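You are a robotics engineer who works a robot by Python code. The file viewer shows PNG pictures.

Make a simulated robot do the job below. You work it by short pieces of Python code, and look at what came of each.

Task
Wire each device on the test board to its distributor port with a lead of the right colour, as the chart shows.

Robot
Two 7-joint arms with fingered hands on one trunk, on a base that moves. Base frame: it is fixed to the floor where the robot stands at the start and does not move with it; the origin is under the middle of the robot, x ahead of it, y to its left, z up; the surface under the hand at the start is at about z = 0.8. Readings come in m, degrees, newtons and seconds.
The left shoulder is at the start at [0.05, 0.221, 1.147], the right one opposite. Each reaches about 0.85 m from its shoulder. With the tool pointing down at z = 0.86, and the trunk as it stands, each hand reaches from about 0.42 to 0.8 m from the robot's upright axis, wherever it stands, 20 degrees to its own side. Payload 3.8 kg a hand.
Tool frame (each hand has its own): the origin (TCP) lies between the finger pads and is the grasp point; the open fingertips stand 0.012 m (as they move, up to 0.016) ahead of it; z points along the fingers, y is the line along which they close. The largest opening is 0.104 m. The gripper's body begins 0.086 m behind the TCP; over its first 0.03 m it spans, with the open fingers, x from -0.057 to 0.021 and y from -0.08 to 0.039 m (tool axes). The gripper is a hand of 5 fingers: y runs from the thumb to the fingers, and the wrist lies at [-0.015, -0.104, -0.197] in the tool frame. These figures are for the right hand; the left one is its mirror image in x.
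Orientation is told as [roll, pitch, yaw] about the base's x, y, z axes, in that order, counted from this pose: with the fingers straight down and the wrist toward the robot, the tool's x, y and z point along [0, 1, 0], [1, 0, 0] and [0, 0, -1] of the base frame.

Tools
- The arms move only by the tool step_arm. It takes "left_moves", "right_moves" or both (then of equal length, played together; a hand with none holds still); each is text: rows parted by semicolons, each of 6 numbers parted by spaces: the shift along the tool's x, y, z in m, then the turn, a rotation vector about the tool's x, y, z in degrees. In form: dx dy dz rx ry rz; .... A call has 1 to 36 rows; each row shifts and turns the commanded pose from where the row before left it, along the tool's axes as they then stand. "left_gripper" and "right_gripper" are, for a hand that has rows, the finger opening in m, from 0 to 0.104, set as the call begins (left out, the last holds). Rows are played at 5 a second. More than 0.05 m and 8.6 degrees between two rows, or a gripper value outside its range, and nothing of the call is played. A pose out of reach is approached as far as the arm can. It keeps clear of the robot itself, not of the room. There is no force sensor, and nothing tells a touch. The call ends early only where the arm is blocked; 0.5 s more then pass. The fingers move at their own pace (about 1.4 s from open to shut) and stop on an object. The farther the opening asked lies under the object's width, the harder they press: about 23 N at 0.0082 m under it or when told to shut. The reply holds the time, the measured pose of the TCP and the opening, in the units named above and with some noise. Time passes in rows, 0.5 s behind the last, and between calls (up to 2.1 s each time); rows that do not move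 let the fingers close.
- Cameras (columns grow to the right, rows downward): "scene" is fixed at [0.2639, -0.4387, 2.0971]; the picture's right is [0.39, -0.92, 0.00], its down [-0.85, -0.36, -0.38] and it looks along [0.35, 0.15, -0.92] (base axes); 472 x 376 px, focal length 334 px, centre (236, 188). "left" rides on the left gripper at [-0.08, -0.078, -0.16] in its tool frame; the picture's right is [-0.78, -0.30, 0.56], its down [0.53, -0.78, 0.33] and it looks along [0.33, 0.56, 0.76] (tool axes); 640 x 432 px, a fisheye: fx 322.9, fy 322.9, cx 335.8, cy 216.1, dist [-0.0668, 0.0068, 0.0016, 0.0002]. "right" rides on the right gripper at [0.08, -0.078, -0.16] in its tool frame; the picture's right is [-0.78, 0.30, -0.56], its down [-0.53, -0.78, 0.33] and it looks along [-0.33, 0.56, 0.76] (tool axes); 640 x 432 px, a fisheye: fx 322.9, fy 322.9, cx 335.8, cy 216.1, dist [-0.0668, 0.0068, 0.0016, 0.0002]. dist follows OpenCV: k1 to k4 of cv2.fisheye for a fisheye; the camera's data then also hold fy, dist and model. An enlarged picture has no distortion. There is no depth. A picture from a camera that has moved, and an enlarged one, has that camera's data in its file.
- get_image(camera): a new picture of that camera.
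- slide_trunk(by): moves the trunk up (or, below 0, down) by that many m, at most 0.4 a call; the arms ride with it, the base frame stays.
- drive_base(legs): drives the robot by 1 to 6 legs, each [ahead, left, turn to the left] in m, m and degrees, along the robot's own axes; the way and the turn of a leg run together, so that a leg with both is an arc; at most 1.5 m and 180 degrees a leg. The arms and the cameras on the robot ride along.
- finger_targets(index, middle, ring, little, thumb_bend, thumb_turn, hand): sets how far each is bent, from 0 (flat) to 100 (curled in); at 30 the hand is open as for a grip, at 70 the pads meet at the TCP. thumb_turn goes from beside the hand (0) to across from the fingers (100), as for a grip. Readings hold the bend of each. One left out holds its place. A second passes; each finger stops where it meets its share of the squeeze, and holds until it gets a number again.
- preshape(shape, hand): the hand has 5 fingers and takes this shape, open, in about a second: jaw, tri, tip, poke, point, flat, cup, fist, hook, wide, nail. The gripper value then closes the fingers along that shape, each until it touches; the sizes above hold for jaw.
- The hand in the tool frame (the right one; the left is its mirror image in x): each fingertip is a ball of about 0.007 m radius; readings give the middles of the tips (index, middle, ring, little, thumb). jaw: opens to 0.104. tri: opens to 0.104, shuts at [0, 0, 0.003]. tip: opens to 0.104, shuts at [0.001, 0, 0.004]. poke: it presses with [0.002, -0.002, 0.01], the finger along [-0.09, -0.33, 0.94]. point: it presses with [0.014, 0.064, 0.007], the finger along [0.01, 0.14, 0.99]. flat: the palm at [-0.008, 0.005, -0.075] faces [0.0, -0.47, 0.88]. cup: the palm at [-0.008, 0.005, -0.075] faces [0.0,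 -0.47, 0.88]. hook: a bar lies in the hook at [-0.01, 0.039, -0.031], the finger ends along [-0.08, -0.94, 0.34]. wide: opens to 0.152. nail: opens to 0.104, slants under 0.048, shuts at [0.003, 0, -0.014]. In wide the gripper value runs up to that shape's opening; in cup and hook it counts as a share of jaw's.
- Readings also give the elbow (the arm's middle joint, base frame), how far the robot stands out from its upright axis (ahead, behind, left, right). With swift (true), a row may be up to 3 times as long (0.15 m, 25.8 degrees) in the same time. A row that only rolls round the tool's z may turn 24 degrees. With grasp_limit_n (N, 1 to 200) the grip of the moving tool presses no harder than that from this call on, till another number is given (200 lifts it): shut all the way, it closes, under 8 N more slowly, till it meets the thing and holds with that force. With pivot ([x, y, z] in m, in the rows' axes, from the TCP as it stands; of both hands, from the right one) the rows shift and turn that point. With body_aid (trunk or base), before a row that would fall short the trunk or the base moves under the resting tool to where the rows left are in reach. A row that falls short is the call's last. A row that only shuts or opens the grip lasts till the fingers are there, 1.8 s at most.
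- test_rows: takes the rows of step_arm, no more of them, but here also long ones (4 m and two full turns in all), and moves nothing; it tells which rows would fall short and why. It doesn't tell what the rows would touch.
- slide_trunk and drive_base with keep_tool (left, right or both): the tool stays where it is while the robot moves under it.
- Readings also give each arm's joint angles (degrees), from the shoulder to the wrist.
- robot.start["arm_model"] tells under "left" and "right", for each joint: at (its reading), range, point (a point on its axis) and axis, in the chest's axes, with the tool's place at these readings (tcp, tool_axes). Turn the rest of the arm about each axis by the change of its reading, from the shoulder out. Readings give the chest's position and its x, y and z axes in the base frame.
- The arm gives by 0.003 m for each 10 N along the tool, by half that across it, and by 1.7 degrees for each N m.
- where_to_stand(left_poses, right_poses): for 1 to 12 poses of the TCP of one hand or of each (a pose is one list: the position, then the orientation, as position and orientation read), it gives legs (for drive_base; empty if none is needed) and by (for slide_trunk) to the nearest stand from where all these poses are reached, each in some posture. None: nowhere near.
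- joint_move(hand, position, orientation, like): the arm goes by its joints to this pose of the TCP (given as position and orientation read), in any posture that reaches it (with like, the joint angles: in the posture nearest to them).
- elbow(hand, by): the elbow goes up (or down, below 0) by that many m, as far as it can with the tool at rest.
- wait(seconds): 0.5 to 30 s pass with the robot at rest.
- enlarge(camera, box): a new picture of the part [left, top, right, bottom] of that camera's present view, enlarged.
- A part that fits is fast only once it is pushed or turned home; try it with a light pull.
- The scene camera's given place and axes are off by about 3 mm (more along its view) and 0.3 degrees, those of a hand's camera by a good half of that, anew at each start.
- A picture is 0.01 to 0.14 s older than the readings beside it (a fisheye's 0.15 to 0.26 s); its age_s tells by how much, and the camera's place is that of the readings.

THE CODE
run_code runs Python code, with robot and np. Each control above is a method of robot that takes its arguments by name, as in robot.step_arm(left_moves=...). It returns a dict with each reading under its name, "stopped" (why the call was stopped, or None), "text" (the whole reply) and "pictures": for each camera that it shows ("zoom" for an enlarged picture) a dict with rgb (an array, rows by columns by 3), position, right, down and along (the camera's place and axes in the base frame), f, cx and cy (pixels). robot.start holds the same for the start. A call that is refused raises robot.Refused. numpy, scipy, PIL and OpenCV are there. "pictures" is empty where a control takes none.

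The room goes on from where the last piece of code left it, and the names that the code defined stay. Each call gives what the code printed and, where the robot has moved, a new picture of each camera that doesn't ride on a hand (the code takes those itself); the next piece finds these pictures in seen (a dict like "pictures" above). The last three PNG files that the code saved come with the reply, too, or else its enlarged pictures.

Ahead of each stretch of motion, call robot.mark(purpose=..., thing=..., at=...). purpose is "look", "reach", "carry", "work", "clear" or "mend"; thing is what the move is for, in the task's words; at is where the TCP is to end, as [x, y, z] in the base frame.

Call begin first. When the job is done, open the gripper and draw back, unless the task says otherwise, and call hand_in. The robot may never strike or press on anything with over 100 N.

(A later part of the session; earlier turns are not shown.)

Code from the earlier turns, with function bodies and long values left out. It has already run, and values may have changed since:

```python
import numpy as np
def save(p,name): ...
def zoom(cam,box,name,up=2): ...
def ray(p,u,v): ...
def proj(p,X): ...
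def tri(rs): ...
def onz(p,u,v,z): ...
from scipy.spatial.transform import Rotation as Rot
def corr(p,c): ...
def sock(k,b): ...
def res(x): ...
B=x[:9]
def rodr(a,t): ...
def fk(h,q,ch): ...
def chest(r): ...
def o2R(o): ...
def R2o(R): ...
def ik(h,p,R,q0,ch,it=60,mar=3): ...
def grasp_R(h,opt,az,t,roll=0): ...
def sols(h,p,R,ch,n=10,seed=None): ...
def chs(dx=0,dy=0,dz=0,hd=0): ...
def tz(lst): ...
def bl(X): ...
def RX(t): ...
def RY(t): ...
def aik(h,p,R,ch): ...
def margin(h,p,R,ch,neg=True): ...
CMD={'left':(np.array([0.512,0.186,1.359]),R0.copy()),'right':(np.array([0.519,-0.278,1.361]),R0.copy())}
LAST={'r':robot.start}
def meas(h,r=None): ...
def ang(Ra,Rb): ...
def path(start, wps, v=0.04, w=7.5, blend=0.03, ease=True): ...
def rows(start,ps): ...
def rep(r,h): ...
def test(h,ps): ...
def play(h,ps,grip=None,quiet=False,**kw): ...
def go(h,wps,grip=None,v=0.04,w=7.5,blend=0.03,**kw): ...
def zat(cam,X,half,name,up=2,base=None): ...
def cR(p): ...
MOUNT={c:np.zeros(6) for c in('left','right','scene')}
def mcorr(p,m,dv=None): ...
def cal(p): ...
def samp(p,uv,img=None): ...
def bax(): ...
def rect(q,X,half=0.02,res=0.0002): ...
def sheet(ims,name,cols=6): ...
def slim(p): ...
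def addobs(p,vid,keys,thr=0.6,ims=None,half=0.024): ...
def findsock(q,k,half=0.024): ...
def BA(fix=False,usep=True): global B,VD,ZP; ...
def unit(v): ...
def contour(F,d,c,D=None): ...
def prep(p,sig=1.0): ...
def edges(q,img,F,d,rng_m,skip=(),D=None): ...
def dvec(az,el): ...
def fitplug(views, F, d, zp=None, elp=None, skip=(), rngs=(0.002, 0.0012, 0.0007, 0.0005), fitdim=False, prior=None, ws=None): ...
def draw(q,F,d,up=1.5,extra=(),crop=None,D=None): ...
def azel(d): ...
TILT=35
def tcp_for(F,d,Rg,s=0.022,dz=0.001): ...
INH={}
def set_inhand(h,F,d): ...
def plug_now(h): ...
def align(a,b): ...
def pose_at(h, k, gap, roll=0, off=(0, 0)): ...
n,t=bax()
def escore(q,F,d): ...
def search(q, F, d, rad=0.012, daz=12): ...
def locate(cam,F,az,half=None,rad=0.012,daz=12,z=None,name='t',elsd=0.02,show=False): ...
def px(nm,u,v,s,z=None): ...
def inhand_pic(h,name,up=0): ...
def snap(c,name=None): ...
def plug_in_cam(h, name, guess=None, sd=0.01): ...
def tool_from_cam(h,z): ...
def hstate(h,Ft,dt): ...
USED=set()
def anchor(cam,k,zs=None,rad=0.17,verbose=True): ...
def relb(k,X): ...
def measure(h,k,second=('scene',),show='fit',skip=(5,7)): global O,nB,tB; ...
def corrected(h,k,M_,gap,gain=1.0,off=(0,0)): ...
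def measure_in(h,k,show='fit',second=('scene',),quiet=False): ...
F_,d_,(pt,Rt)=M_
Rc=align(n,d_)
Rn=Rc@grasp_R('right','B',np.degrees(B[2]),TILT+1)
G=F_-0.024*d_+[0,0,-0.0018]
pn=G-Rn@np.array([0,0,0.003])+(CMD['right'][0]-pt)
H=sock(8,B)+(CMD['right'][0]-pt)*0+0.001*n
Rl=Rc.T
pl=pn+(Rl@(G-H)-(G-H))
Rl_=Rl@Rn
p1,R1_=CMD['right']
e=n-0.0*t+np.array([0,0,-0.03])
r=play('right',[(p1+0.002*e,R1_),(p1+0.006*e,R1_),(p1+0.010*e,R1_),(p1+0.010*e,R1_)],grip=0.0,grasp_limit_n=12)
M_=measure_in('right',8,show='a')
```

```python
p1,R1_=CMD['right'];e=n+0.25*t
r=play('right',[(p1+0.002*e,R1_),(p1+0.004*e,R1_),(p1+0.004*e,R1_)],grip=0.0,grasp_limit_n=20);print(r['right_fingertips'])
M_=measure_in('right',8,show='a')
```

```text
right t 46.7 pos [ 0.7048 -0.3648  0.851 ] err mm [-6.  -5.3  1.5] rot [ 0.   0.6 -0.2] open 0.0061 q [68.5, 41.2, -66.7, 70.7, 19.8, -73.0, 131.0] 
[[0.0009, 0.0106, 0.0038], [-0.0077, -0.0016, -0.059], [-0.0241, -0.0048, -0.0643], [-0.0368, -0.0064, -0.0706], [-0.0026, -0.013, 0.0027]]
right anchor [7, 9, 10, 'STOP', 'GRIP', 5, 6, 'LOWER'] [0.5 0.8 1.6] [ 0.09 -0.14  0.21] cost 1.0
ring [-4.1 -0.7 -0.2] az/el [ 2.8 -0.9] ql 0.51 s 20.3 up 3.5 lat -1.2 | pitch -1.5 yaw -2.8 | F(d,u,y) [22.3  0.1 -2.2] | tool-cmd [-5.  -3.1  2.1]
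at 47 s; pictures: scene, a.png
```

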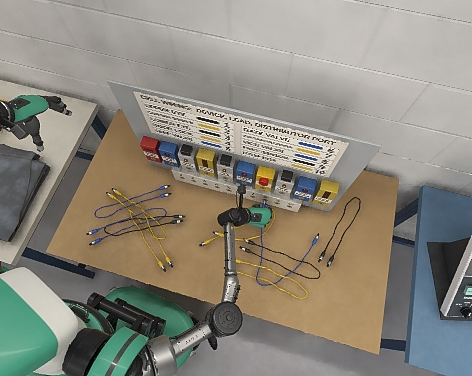

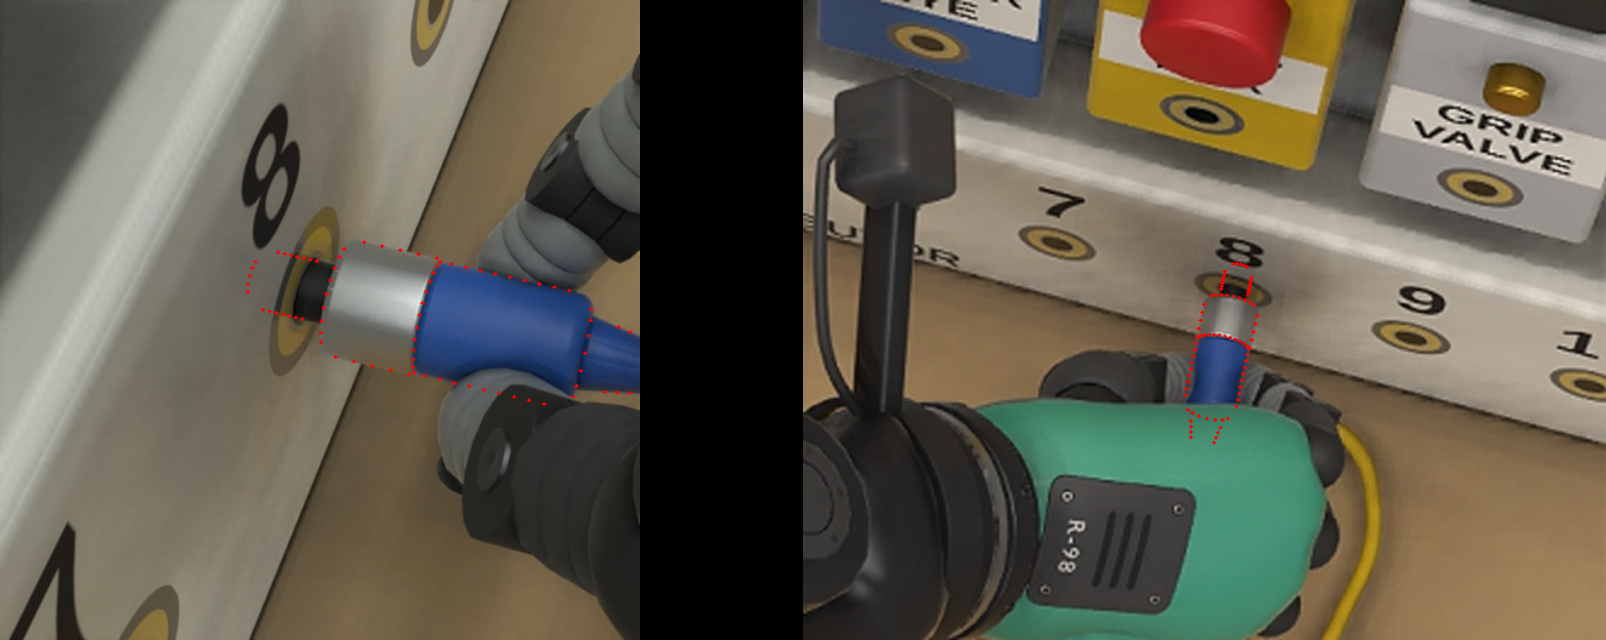

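```python
p1,R1_=CMD['right'];e=n+0.4*t
r=play('right',[(p1+0.0025*e,R1_),(p1+0.005*e,R1_),(p1+0.005*e,R1_)]);print(r['right_fingertips'])
M_=measure_in('right',8,show='a')
```

```text
right t 47.6 pos [ 0.7095 -0.3629  0.8504] err mm [-6.  -6.   0.9] rot [ 0.   0.6 -0.3] open 0.006 q [69.0, 40.0, -66.7, 69.1, 19.6, -72.8, 130.7] 
[[0.0011, 0.0098, 0.0047], [-0.0077, -0.0016, -0.059], [-0.0241, -0.0048, -0.0643], [-0.0368, -0.0064, -0.0706], [-0.0026, -0.0118, 0.0019]]
right anchor [7, 9, 10, 'STOP', 'GRIP', 5, 6, 'LOWER'] [1.3 1.  1. ] [0.   0.05 0.16] cost 1.6
ring [ 0.2 -0.3 -0.2] az/el [ 1.4 -0.9] ql 0.45 s 18.7 up 3.2 lat -0.5 | pitch -1.5 yaw -1.5 | F(d,u,y) [20.8 -0.1 -1. ] | tool-cmd [-4.2 -3.6  2.4]
at 48 s; pictures: scene, a.png
```

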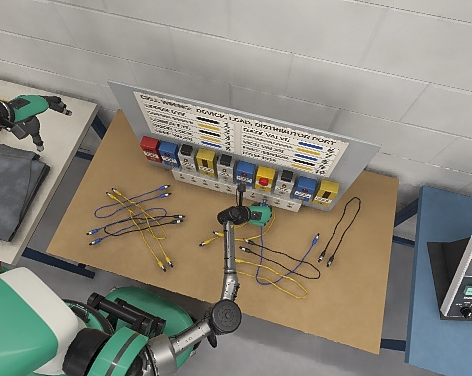

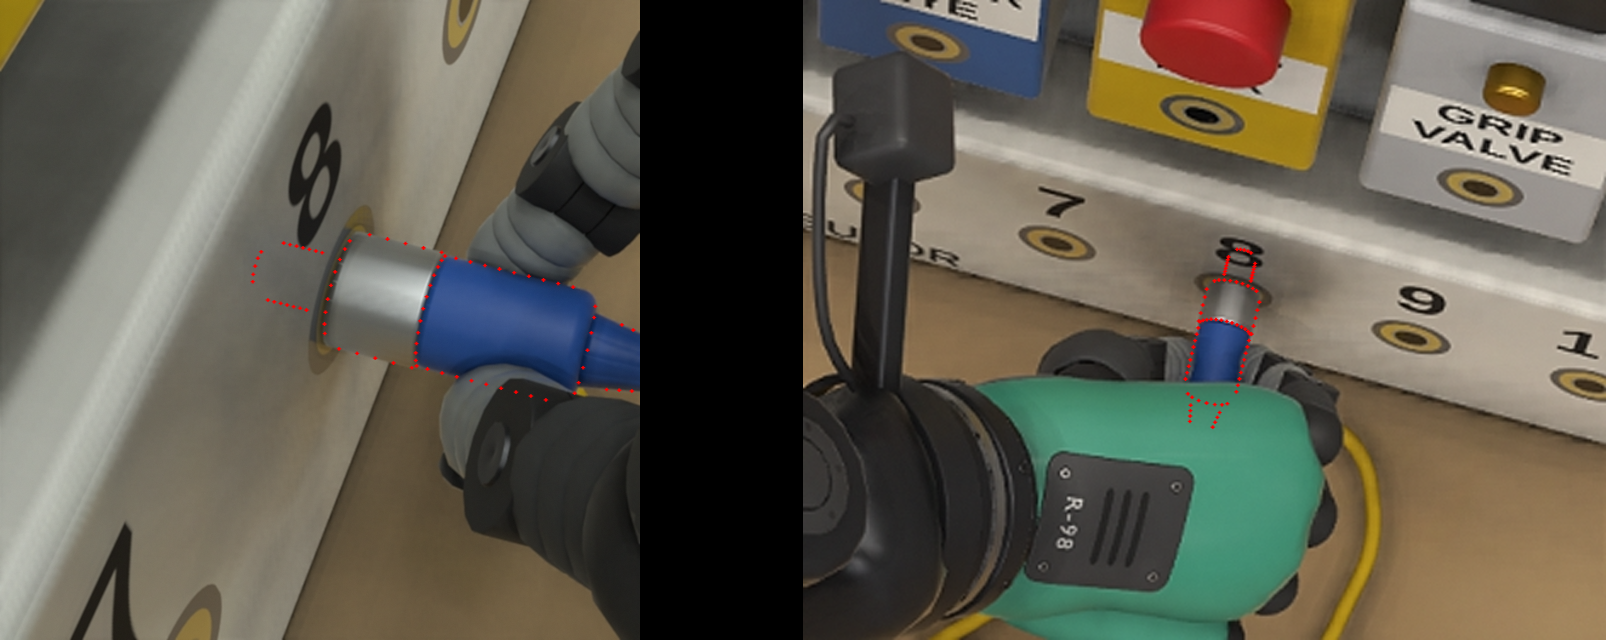

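```python
p1,R1_=CMD['right'];pr=p1-0.006*n-0.0038*t
robot.mark(purpose='work',thing='light pull on the blue plug in port 8',at=(pr-0.0025*n).tolist())
r=play('right',[(pr,R1_),(pr-0.003*n,R1_),(pr-0.003*n,R1_)],grasp_limit_n=6);print(r['right_fingertips'])
M_=measure_in('right',8,show='a')
zoom('scene',[170,170,370,330],'b',2.5);
```

```text
right t 48.8 pos [ 0.7082 -0.3643  0.8505] err mm [ 1.1 -2.5  1. ] rot [ 0.2  0.2 -0. ] open 0.0077 q [68.2, 41.4, -66.3, 71.1, 19.5, -72.6, 131.1] 
[[0.0011, 0.0098, 0.0047], [-0.0077, -0.0016, -0.059], [-0.0241, -0.0048, -0.0643], [-0.0368, -0.0064, -0.0706], [-0.0013, -0.014, 0.0029]]
right anchor [7, 9, 10, 'STOP', 'GRIP', 5, 6, 'LOWER'] [0.9 1.4 1.4] [0.02 0.11 0.04] cost 1.3
ring [-0.  -0.1 -0.2] az/el [1.5 1.9] ql 0.45 s 21.1 up 3.0 lat -1.2 | pitch 1.0 yaw -1.2 | F(d,u,y) [23.   0.5 -1.6] | tool-cmd [ 2.4 -0.2  1.6]
b {'position': array([ 0.2639, -0.4387,  2.0971]), 'right': array([ 0.3906, -0.9206,  0.    ]), 'down': array([-0.8515, -0.3613, -0.3801]), 'along': array([ 0.3499,  0.1485, -0.9249]), 'f': np.float64(785.4), 'cx': np.float64(156.1), 'cy': np.float64(42.3), 'age_s': np.float64(0.063)} (376, 472, 3)
at 49 s; pictures: scene, a.png, b.png
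```

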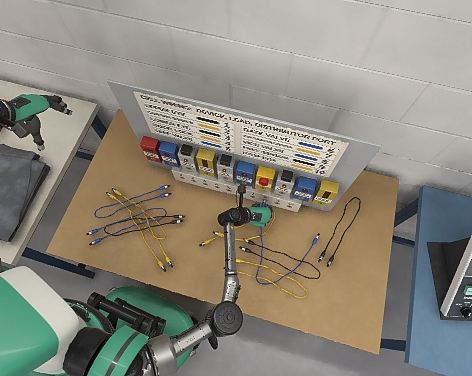

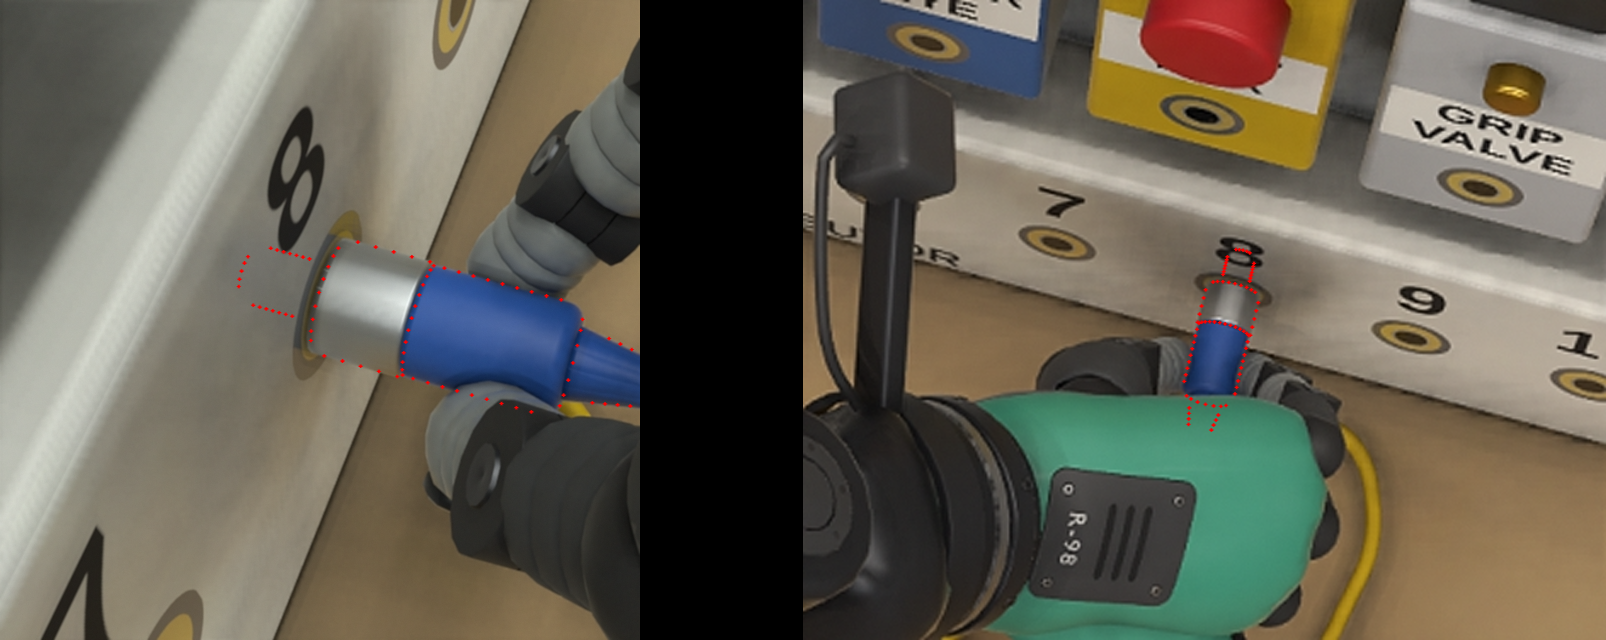

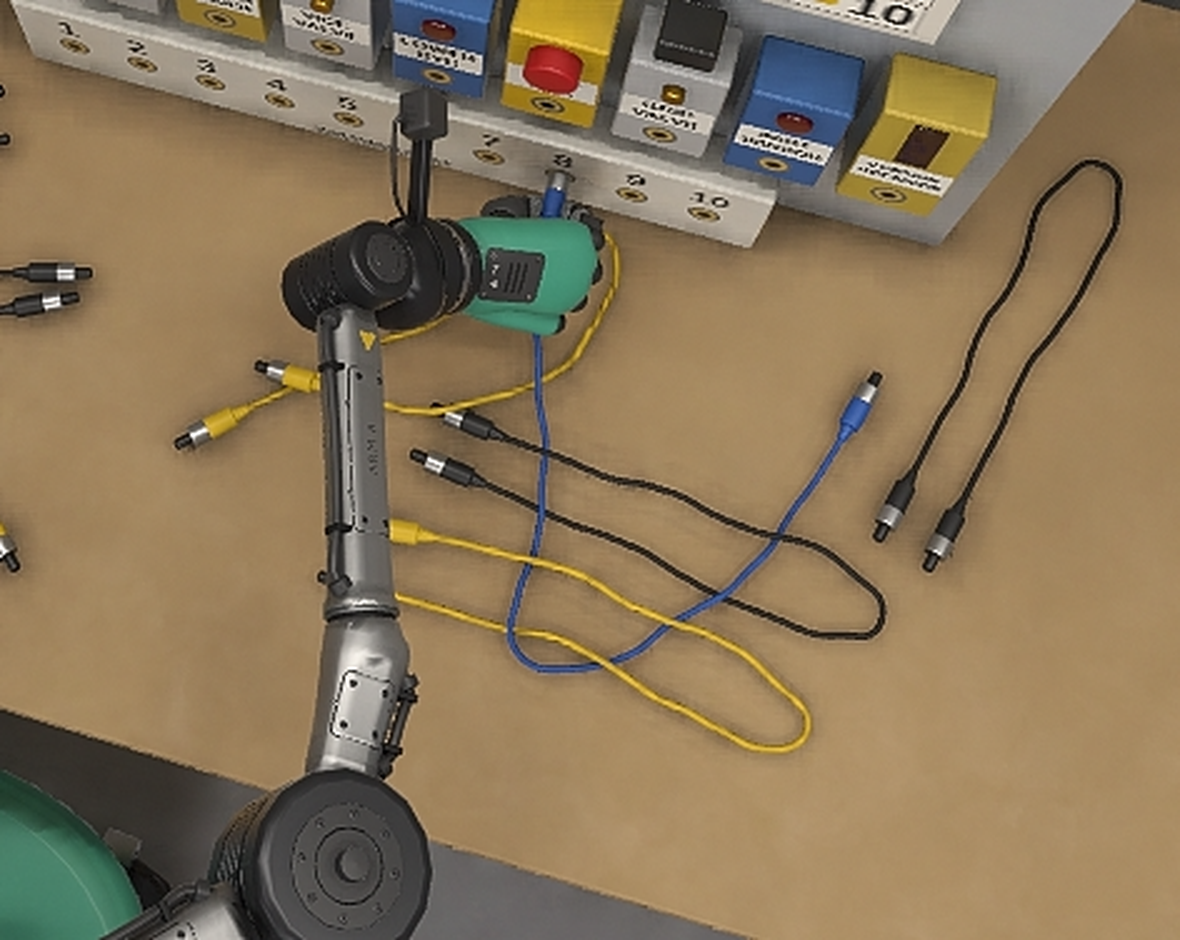

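```python
USED.add(8)
F0=px('b',270,370,2.5);print(F0)
oa=locate('left',F0,88,z=0.811,elsd=0.1);ob=locate('scene',F0,88,z=0.811,elsd=0.1)
F,d,ql=fitplug([oa[4],ob[4]],oa[0],oa[1]);print(F,azel(d),ql)
sheet([draw(oa[4],F,d,1),draw(ob[4],F,d,1.7)],'fit',2)
```

```text
[ 0.541  -0.2247  0.8095]
left F [ 0.5413 -0.2237  0.8109] [ 92.9 -12. ] ql 0.80
scene F [ 0.541  -0.2253  0.811 ] [ 92.8 -11.3] ql 0.81
[ 0.5417 -0.2249  0.8083] [ 92.9 -11.4] 0.7261904761904762
at 49 s; pictures: fit.png
```

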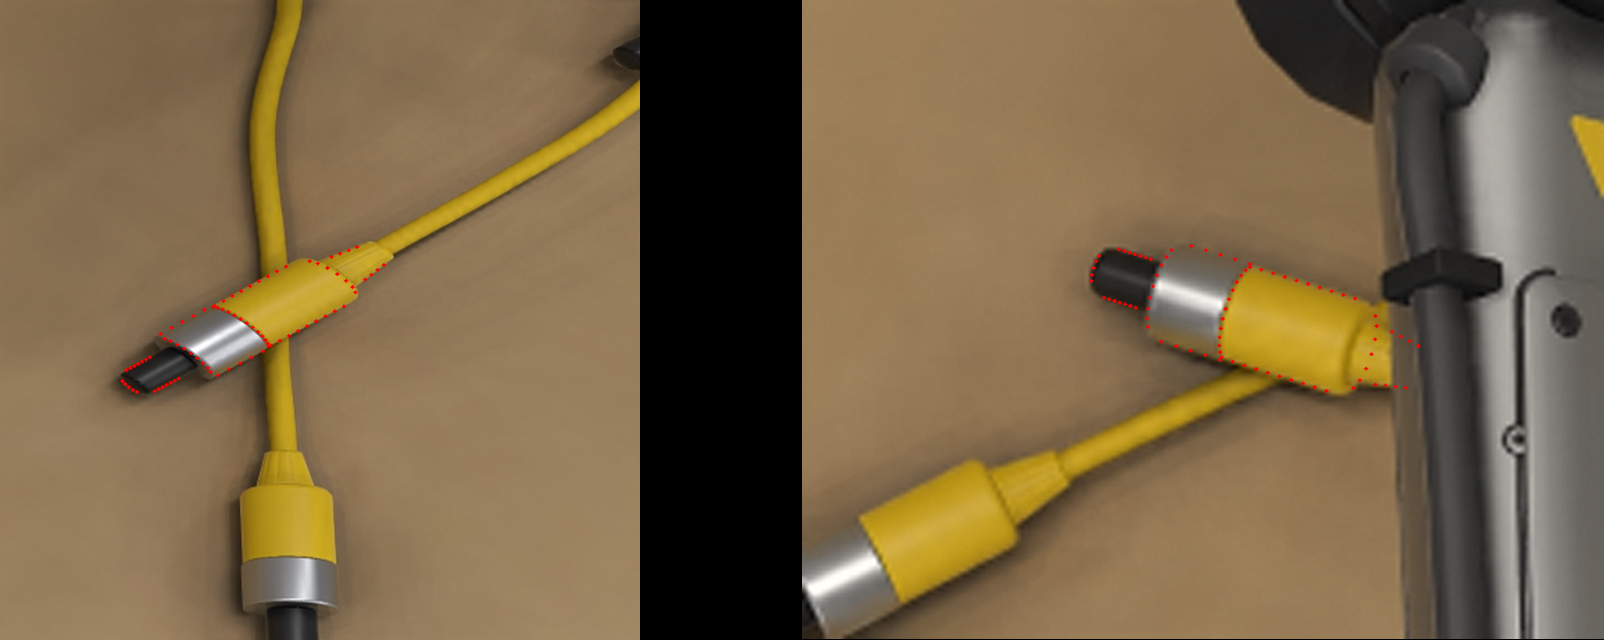

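```python
UP=np.array([0,0,1.])
def grasp_pose(h,F,d,s=0.025,zball=0.8085,lat=0.0,tilt=None,roll=0):
    az=np.degrees(np.arctan2(d[1],d[0]));R=align(dvec(np.radians(az),0),d)@grasp_R(h,'B',az,tilt or TILT,roll);G=F-s*d
    G=G+lat*R[:,1];G[2]=max(zball,G[2]-0.0045);return G-R@np.array([0,0,0.0035]),R
def retreat_rows(h):
    p,R=CMD[h];n,t=bax();return [(p,R),(p-0.001*n+0.002*UP,R)],(p-0.035*n+0.05*UP,R)
def approach(h,pg,Rg,via=(),pre=(),hover=0.055):
    st=pre[-1] if len(pre) else CMD[h]
    ps=list(pre)+path(st,list(via)+[(pg+hover*UP,Rg),(pg+0.014*UP,Rg)],v=0.04,blend=0.02)
    return ps+[(pg+0.006*UP,Rg),(pg+0.001*UP,Rg),(pg,Rg)]
def close(h,F,d,name='h0'):
    r=play(h,[CMD[h]],grip=0.0,grasp_limit_n=6);p,R=meas(h);INH[h]=(R.T@(F-p),R.T@d)
    o=plug_in_cam(h,name);INH[h]=o[:2];print(hstate(h,*o[:2]),'ql %.2f'%o[2],r[h+'_fingertips'][0],r[h+'_fingertips'][4]);return o
p1,R1_=CMD['right']
r=play('right',[(p1-0.0025*n,R1_),(p1-0.0025*n,R1_)]);M_=measure_in('right',8,show='a',quiet=True)
pg,Rg=grasp_pose('right',F,d,s=0.0235)
pre,wp=retreat_rows('right');pre=[(p+0.002*n,R) for p,R in pre]
ps=approach('right',pg,Rg,[wp],pre);print(len(ps),test('right',ps)['text'])
if relb(8,M_[0])[0]>-0.8:
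    robot.mark(purpose='clear',thing='blue plug in port 8',at=wp[0].tolist());play('right',ps[:2],grip=0.025,quiet=True)
    robot.mark(purpose='reach',thing='yellow lead',at=pg.tolist())
    r=play('right',ps[2:]+[ps[-1]]);q=inhand_pic('right','g0');sheet([draw(q,F,d,1)],'fit')
```

```text
right t 49.6 pos [ 0.7061 -0.363   0.8495] err mm [ 1.5 -0.9 -0. ] rot [0.3 0.1 0.1] open 0.0067 q [68.0, 41.7, -66.3, 71.8, 19.4, -72.7, 131.4] 
ring [-0.1  0.1  0.1] az/el [1.5 2.9] ql 0.49 s 21.6 up 3.0 lat -0.9 | pitch 1.9 yaw -1.2 | F(d,u,y) [23.4  0.8 -1.4] | tool-cmd [4.3 0.1 1.5]
20 every row is in reach
right fingertips at the last pose, as now bent (base frame): [[0.552, -0.246, 0.809], [0.542, -0.281, 0.864], [0.54, -0.299, 0.862], [0.54, -0.312, 0.862], [0.528, -0.25, 0.81]]
right t 54.5 pos [ 0.5419 -0.2504  0.8132] err mm [-1.  -1.1  1.5] rot [-0.  -0.   0.2] open 0.0256 q [61.5, 69.7, -72.9, 100.5, 74.8, -32.3, 35.7]
at 55 s; pictures: scene, a.png, fit.png
```

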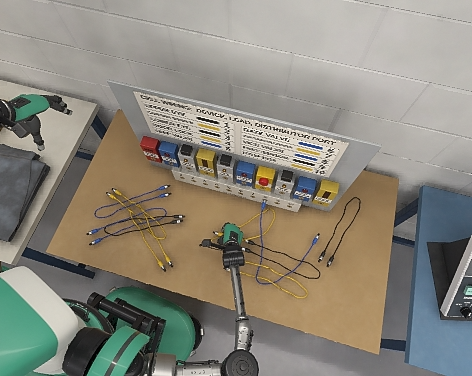

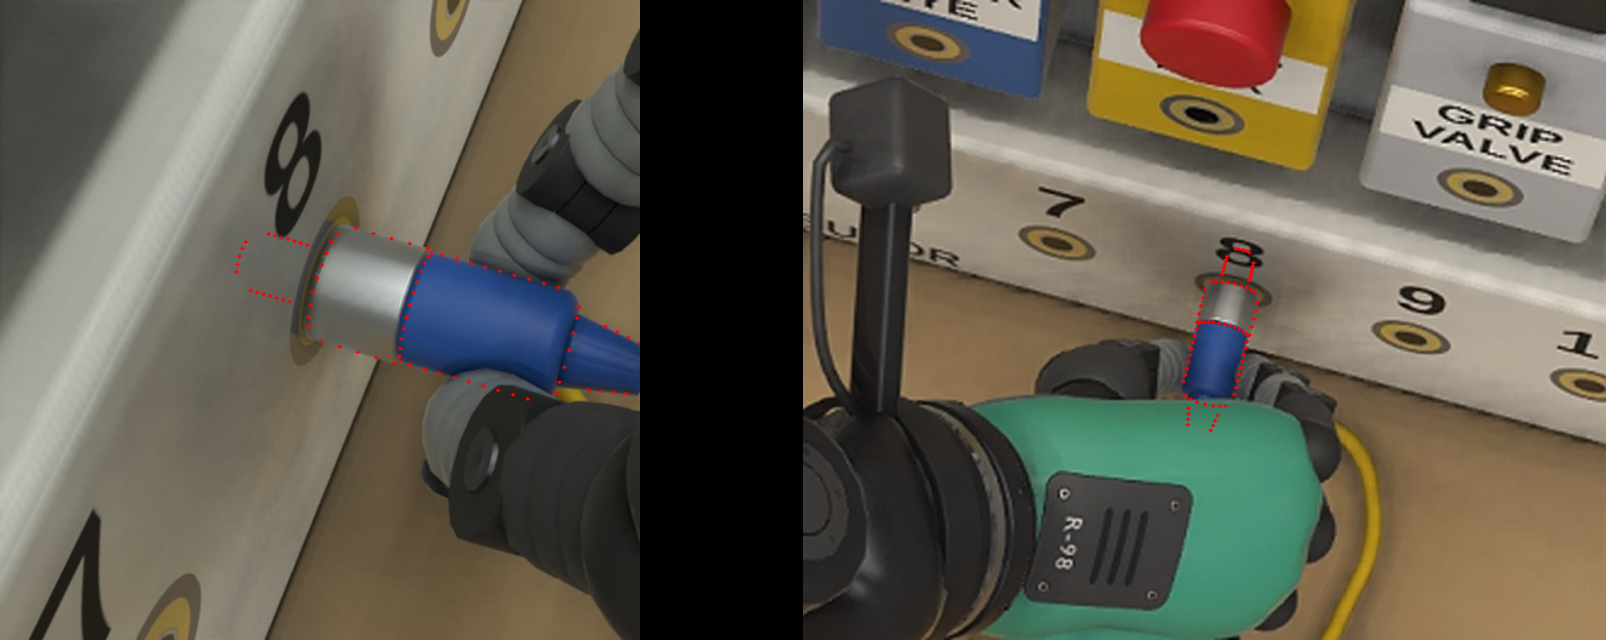

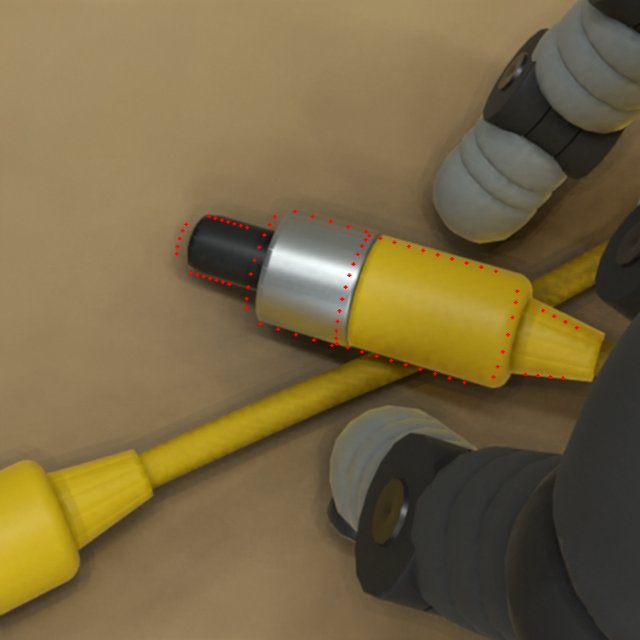

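```python
def carry_rows(h,k,via=(),roll=0,gap=0.021,lift=0.045,v=0.035):
    n,t=bax();pe,Re=pose_at(h,k,gap,roll);pe=pe-BIAS[h];p0,Ra=CMD[h]
    ps=[(p0+0.006*UP,Ra)];ps+=path(ps[-1],[(p0+lift*UP,Ra)]+list(via)+[(pe-0.035*n+0.004*UP,Re),(pe,Re)],v=v,w=7,blend=0.02)
    return ps+[ps[-1]]*2
BIAS={'right':np.array([0.0015,0.0008,0.002]),'left':np.zeros(3)}
o=close('right',F,d)
ps=carry_rows('right',7);print(len(ps),test('right',ps)['text'])
robot.mark(purpose='carry',thing='yellow lead to port 7',at=ps[-1][0].tolist())
if LAST['r']['right_opening']>0.004:
    r=play('right',ps);sheet([o[3]],'a');M_=measure('right',7)
```

```text
right t 56.0 pos [ 0.5421 -0.2504  0.8132] err mm [-0.8 -1.1  1.5] rot [-0.  -0.   0.2] open 0.0104 q [61.5, 69.7, -72.9, 100.5, 74.7, -32.3, 35.7] 
s 20.0 up 6.8 lat -1.7 | pitch -0.8 yaw -2.9 | F(d,u,y) [22.   3.7 -2.7] ql 0.54 [0.0011, 0.0102, 0.0035] [-0.0002, -0.0134, 0.003]
19 every row is in reach
right fingertips at the last pose, as now bent (base frame): [[0.685, -0.326, 0.844], [0.645, -0.315, 0.885], [0.625, -0.313, 0.882], [0.613, -0.314, 0.881], [0.682, -0.303, 0.845]]
right t 60.3 pos [ 0.6813 -0.3147  0.8477] err mm [-0.6  0.5  1.5] rot [0.2 0.4 0.3] open 0.0103 q [65.0, 38.8, -64.4, 78.5, 15.5, -82.9, 136.3] 
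right anchor [7, 6, 9, 10, 'STOP', 'GRIP', 'LOWER'] [0.5 1.1 1.5] [ 0.13 -0.12  0.11] cost 0.9
mono ring [-19.7  -0.4  -1. ] tip [-8.4 -0.9 -0.8] az/el [-2.3  1. ] ql 0.55
scene anchor [6, 7, 'LOWER', 'STOP'] [ 0. -0.  0.] [ 0.01  0.   -0.01] cost 0.4
both ring [-19.5  -0.8  -1.6] tip [-8.2 -1.1 -1.4] az/el [-1.6  1.1] ql 0.55
s 20.9 up 5.3 lat -0.4 | pitch 0.7 yaw -1.0 | F(d,u,y) [22.8  2.7 -0.7]
at 60 s; pictures: scene, a.png, fit.png
```

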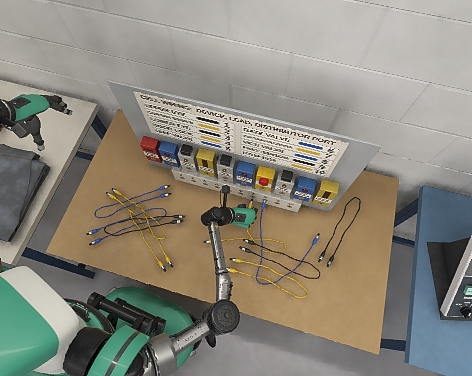

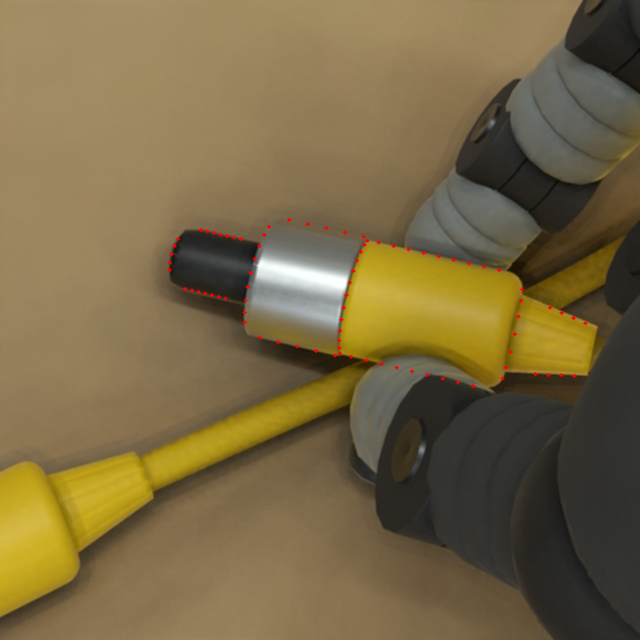

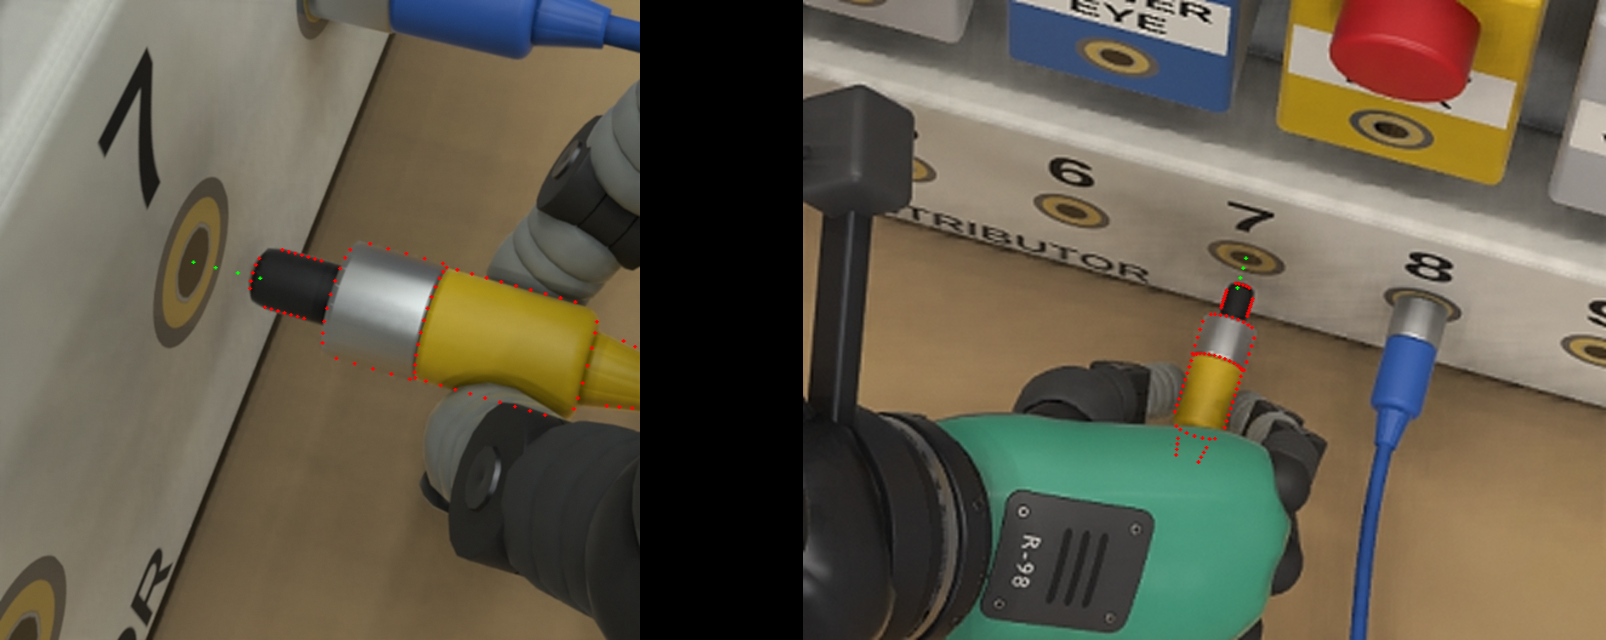

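```python
def enter(h,k,M_):
    n,t=bax();p1,R1_=corrected(h,k,M_,0.0150,0.8)
    robot.mark(purpose='work',thing='plug into '+('port %d'%k if k in range(1,11) else NAME[k]),at=(p1+0.015*n).tolist())
    return play(h,[(p1,R1_),(p1+0.001*n,R1_),(p1+0.004*n,R1_),(p1+0.007*n,R1_),(p1+0.009*n,R1_)])
NAME={'DOOR':'DOOR LOCK','UPPER':'UPPER EYE','GATE':'GATE VALVE','SENDER':'CURTAIN SENDER','VICE':'VICE VALVE','LOWER':'LOWER EYE','STOP':'STOP BOX','GRIP':'GRIP VALVE','PART':'PART SENSOR','RECV':'CURTAIN RECEIVER'}
PUSH0={}
def push(h,dist=0.016,side=0.0025,dz=0,force=12):
    n,t=bax();p1,R1_=CMD[h];sg=1 if h=='right' else -1;m=int(np.ceil(dist/0.0042));ps=[(p1+dist*(i+1)/m*n+(sg*side*t+dz*UP)*min(1,(i+1)/2),R1_) for i in range(m)]
    return play(h,ps+[ps[-1]],grip=0.0,grasp_limit_n=force)
r=enter('right',7,M_);M_=measure_in('right',7,show='a')
if relb(7,M_[0])[0]>-8.8:
    r=push('right');print(r['right_fingertips']);M_=measure_in('right',7,show='b')
```

```text
right t 61.7 pos [ 0.6946 -0.3146  0.849 ] err mm [-0.6 -1.4  0.8] rot [0. 0. 0.] open 0.0102 q [67.2, 37.2, -65.6, 74.7, 16.7, -81.1, 134.4] 
right anchor [6, 9, 10, 'STOP', 'GRIP', 'LOWER'] [ 1.6  0.7 -0.2] [0.02 0.06 0.12] cost 1.1
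ring [-8.5 -0.5 -0.2] az/el [1.8 0. ] ql 0.51 s 19.7 up 5.0 lat -0.6 | pitch 0.2 yaw -3.3 | F(d,u,y) [21.6  2.2 -1.7] | tool-cmd [1.  0.3 1.7]
right t 63.1 pos [ 0.707  -0.3111  0.8462] err mm [-3.8 -2.3 -2. ] rot [-0.   0.3 -0.3] open 0.009 q [68.3, 34.0, -65.6, 69.4, 16.3, -79.7, 133.3] 
[[0.0012, 0.0089, 0.0035], [-0.0085, -0.0016, -0.0589], [-0.0256, -0.0054, -0.0652], [-0.0367, -0.0052, -0.0696], [-0.0021, -0.0098, 0.0017]]
right anchor [6, 9, 'STOP', 'GRIP', 'LOWER'] [1.1 2.1 0.4] [-0.03  0.02  0.04] cost 1.0
ring [-3.9 -0.3  0.5] az/el [ 1.7 -3.8] ql 0.42 s 10.4 up 9.1 lat -0.2 | pitch -3.3 yaw -3.4 | F(d,u,y) [12.9  5.6 -0.8] | tool-cmd [-1.7 -1.4 -0.9]
at 63 s; pictures: scene, a.png, b.png
```

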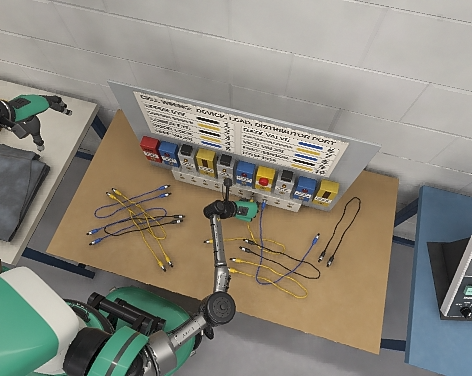

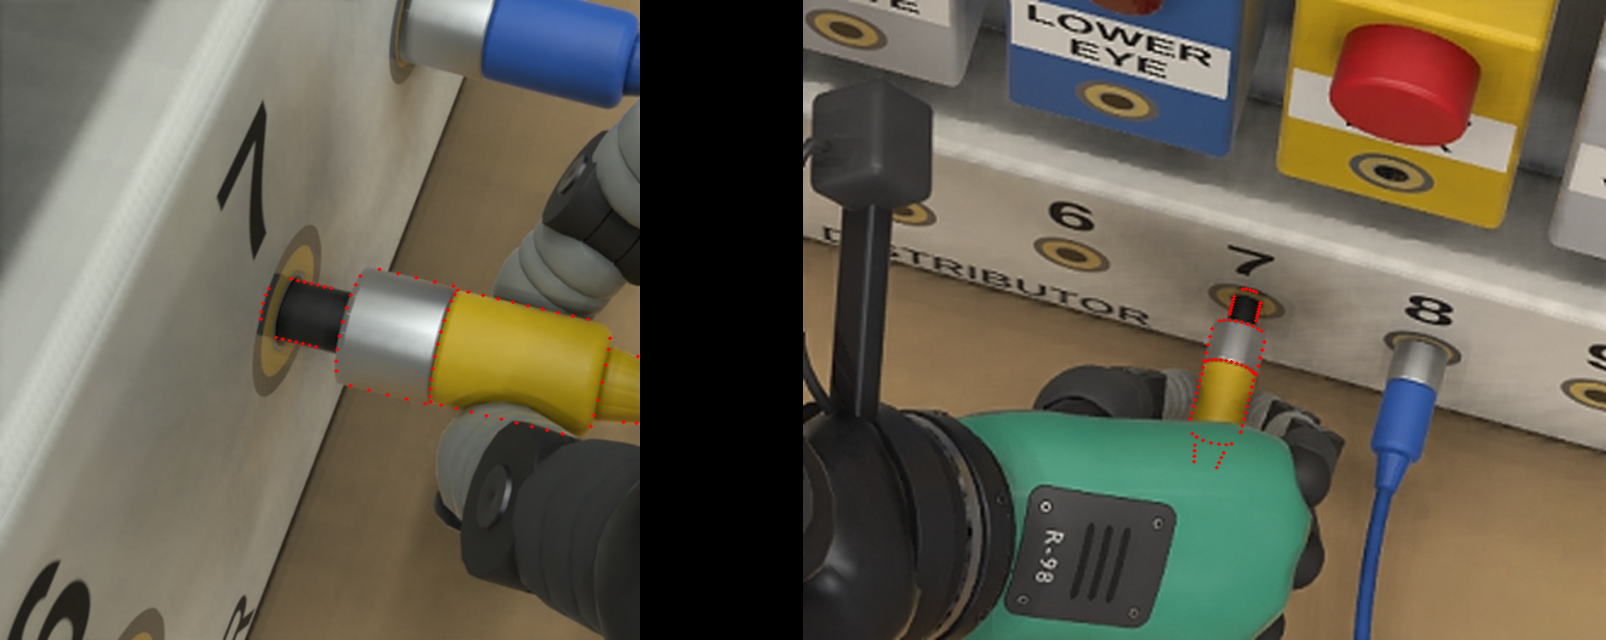

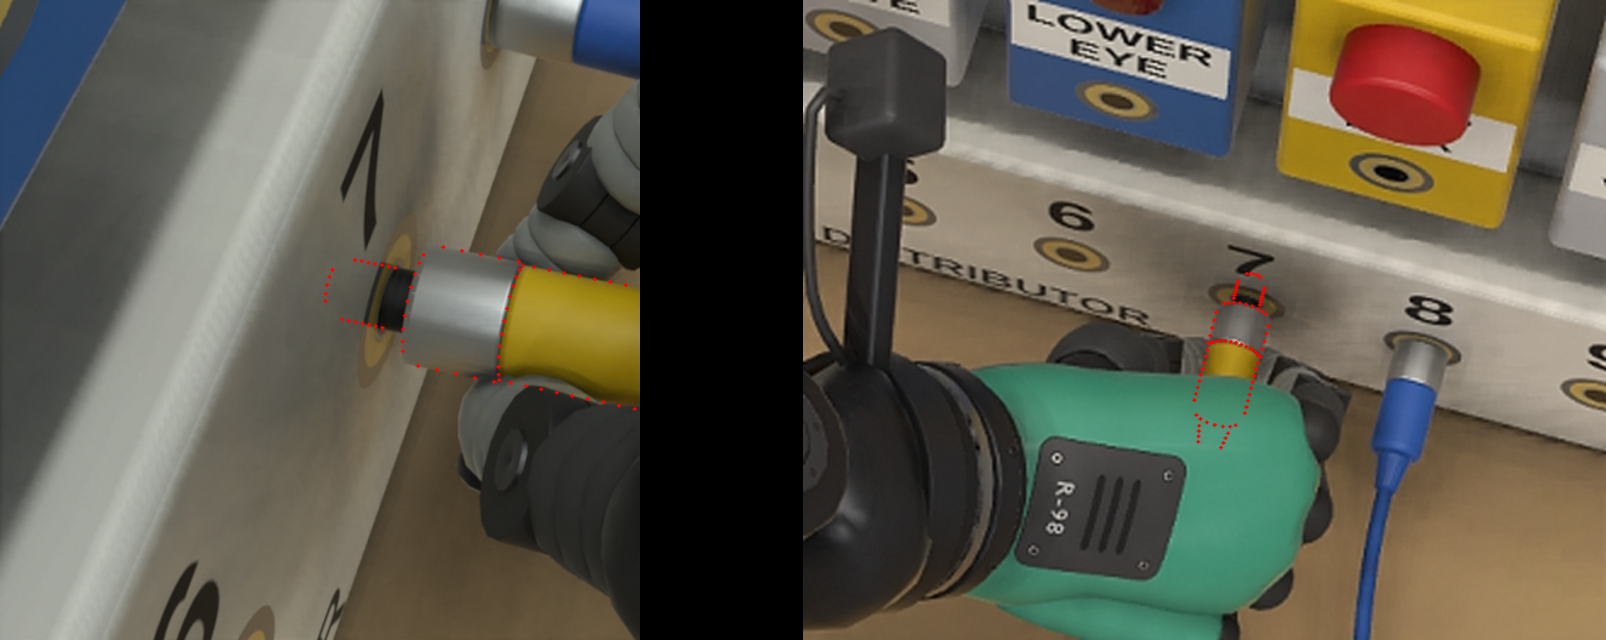

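```python
def regrip(h,k,gap,bias,s=0.025,up=0.0027,el=0.0,force=6):
    n,t=bax();R=CMD[h][1];G=sock(k,B)-(gap+s)*n-(up+(gap+s)*np.sin(el))*UP;sg=1 if h=='right' else -1
    pn=G-R@np.array([0,-0.001,0.0035])-(bias[0]*n+bias[1]*t+bias[2]*UP);p1=CMD[h][0]
    play(h,[(p1+(pn-p1)*a,R) for a in(0.2,0.5,1)],grip=0.021,quiet=True)
    return play(h,[(pn,R)],grip=0.0,grasp_limit_n=force)
robot.mark(purpose='mend',thing='yellow plug in port 7',at=(sock(7,B)-0.025*n).tolist())
r=regrip('right',7,0.0039,np.array([0.0012,0.0003,0.0017]));M_=measure_in('right',7,show='a')
```

```text
right t 65.6 pos [ 0.6933 -0.3122  0.8513] err mm [-0.9  0.5  0.6] rot [ 0.1 -0.   0. ] open 0.0103 q [66.8, 37.1, -64.9, 75.1, 16.3, -81.6, 134.2] 
right anchor [6, 9, 10, 'STOP', 'GRIP', 'LOWER'] [ 1.7  0.9 -0.2] [ 0.03 -0.02  0.01] cost 1.6
ring [-3.5  0.1  0.4] az/el [ 0.6 -0.5] ql 0.51 s 24.5 up 4.1 lat 0.3 | pitch -0.4 yaw -2.1 | F(d,u,y) [26.5  1.1 -0.6] | tool-cmd [2.1 1.5 0.9]
at 66 s; pictures: scene, a.png
```

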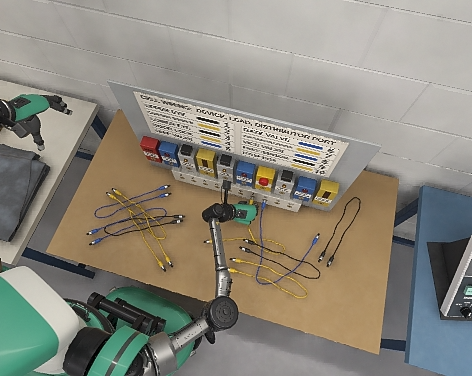

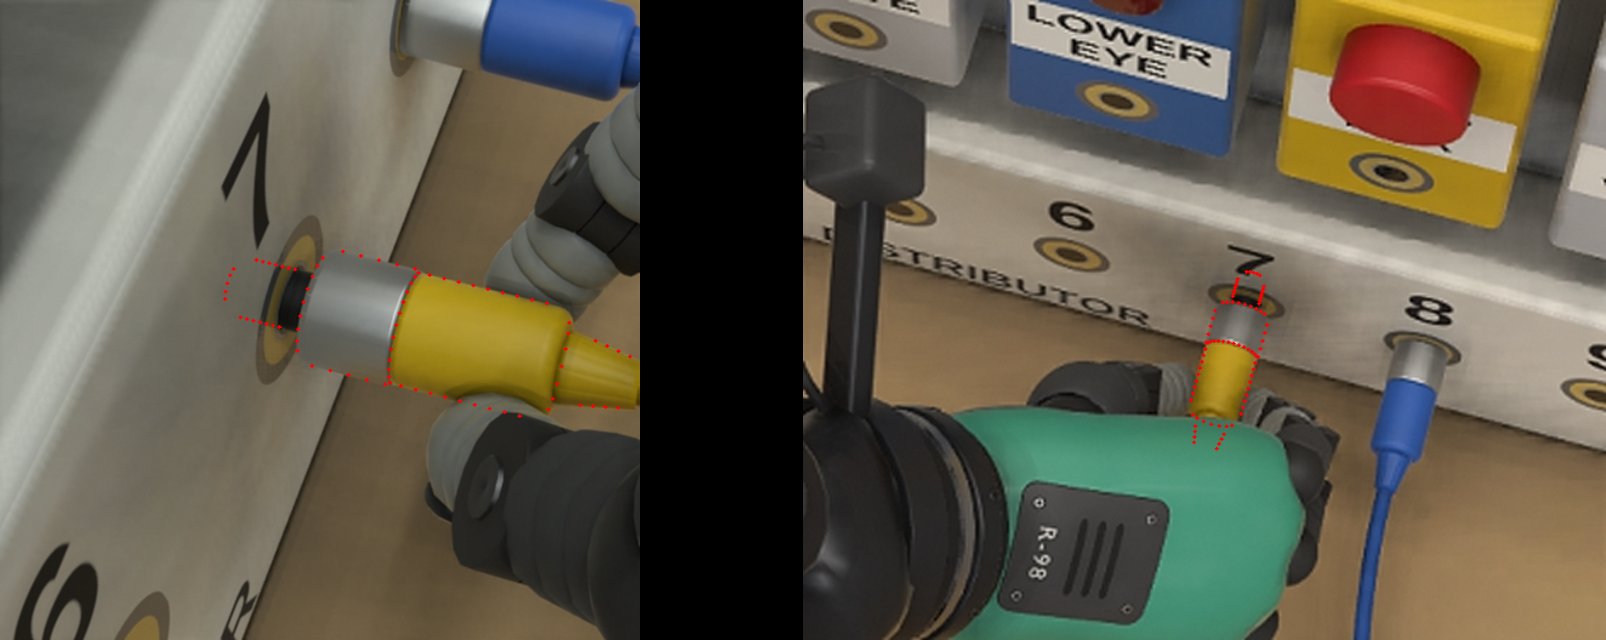

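```python
robot.mark(purpose='work',thing='yellow plug into port 7',at=(sock(7,B)-0.022*n).tolist())
r=push('right',0.013,0.0015,0.0013);print(r['right_fingertips']);M_=measure_in('right',7,show='b')
```

```text
right t 67.0 pos [ 0.701  -0.3126  0.8513] err mm [-5.9 -3.  -0.7] rot [ 0.1  0.4 -0.3] open 0.0089 q [67.7, 35.0, -64.8, 71.5, 16.2, -80.9, 133.0] 
[[0.0016, 0.0108, 0.0038], [-0.0086, -0.0015, -0.0587], [-0.0246, -0.0041, -0.0647], [-0.0372, -0.0063, -0.0698], [-0.0036, -0.0116, 0.0025]]
right anchor [6, 9, 10, 'STOP', 'GRIP', 'LOWER'] [1.  0.5 0.8] [0.06 0.09 0.04] cost 2.0
ring [-3.8 -0.4  0.5] az/el [ 2.7 -2.7] ql 0.47 s 17.2 up 4.3 lat -0.4 | pitch -2.2 yaw -4.6 | F(d,u,y) [19.3  0.8 -1.8] | tool-cmd [-4.  -1.8  0.1]
at 67 s; pictures: scene, b.png
```

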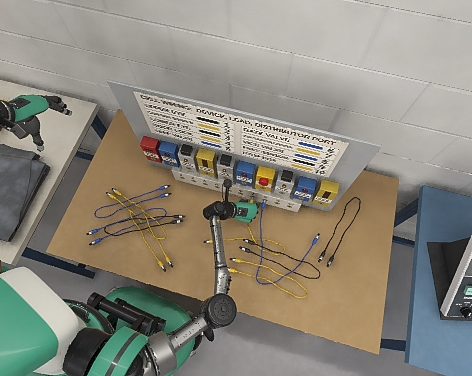

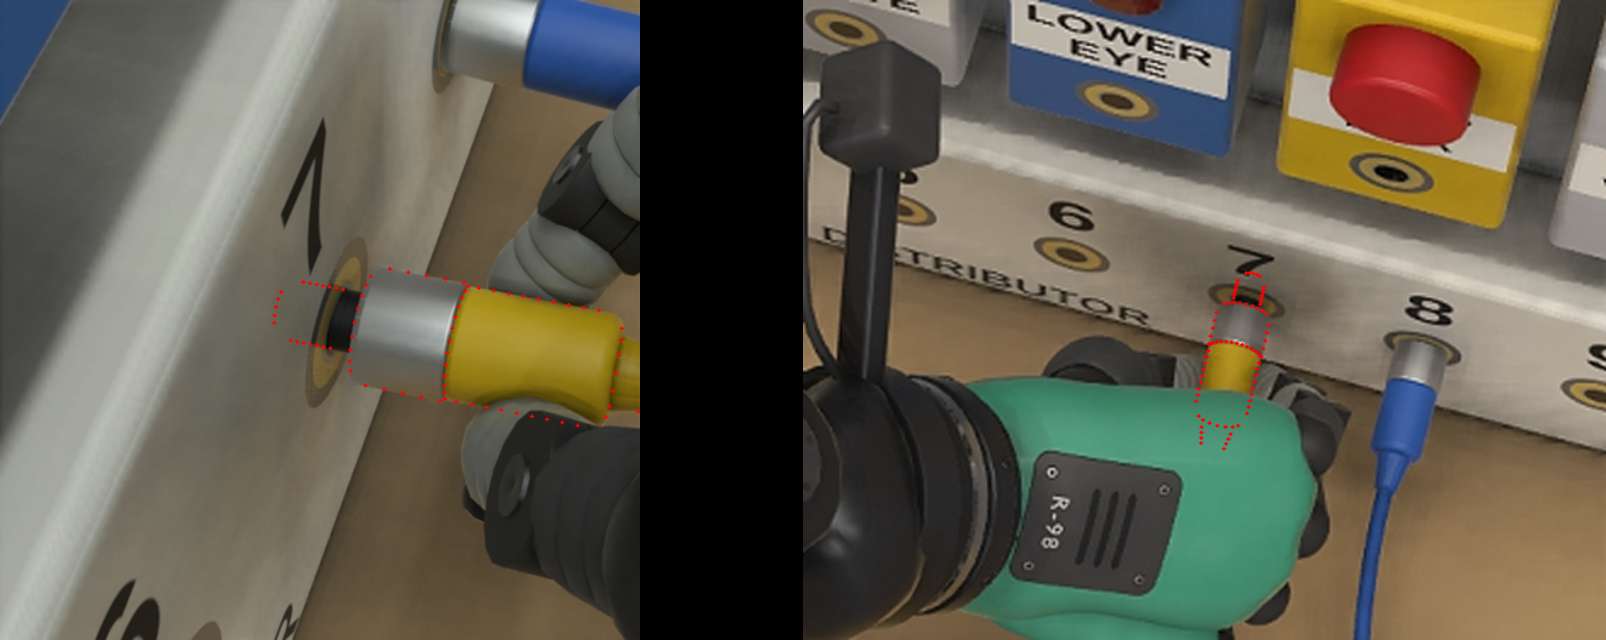

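```python
p1,R1_=CMD['right'];e=n+0.45*t-0.1*UP
r=play('right',[(p1+0.003*e,R1_),(p1+0.006*e,R1_),(p1+0.006*e,R1_)],grip=0.0,grasp_limit_n=20);print(r['right_fingertips'])
M_=measure_in('right',7,show='a')
```

```text
right t 67.9 pos [ 0.7065 -0.3112  0.8485] err mm [-6.  -5.  -2.9] rot [-0.   0.7 -0.5] open 0.0082 q [68.1, 33.5, -64.8, 69.2, 16.0, -80.4, 132.8] 
[[0.0016, 0.0108, 0.0038], [-0.0086, -0.0015, -0.0587], [-0.0255, -0.0041, -0.0656], [-0.0372, -0.0063, -0.0698], [-0.0056, -0.0078, 0.0005]]
right anchor [6, 9, 10, 'STOP', 'GRIP', 'LOWER'] [0.6 1.4 1. ] [-0.01 -0.07  0.05] cost 1.1
ring [-3.3 -0.4  0.5] az/el [ 1.9 -4.1] ql 0.39 s 12.4 up 6.8 lat 0.8 | pitch -3.4 yaw -3.9 | F(d,u,y) [14.8  3.2  0. ] | tool-cmd [-5.1 -2.8 -1.7]
at 68 s; pictures: scene, a.png
```

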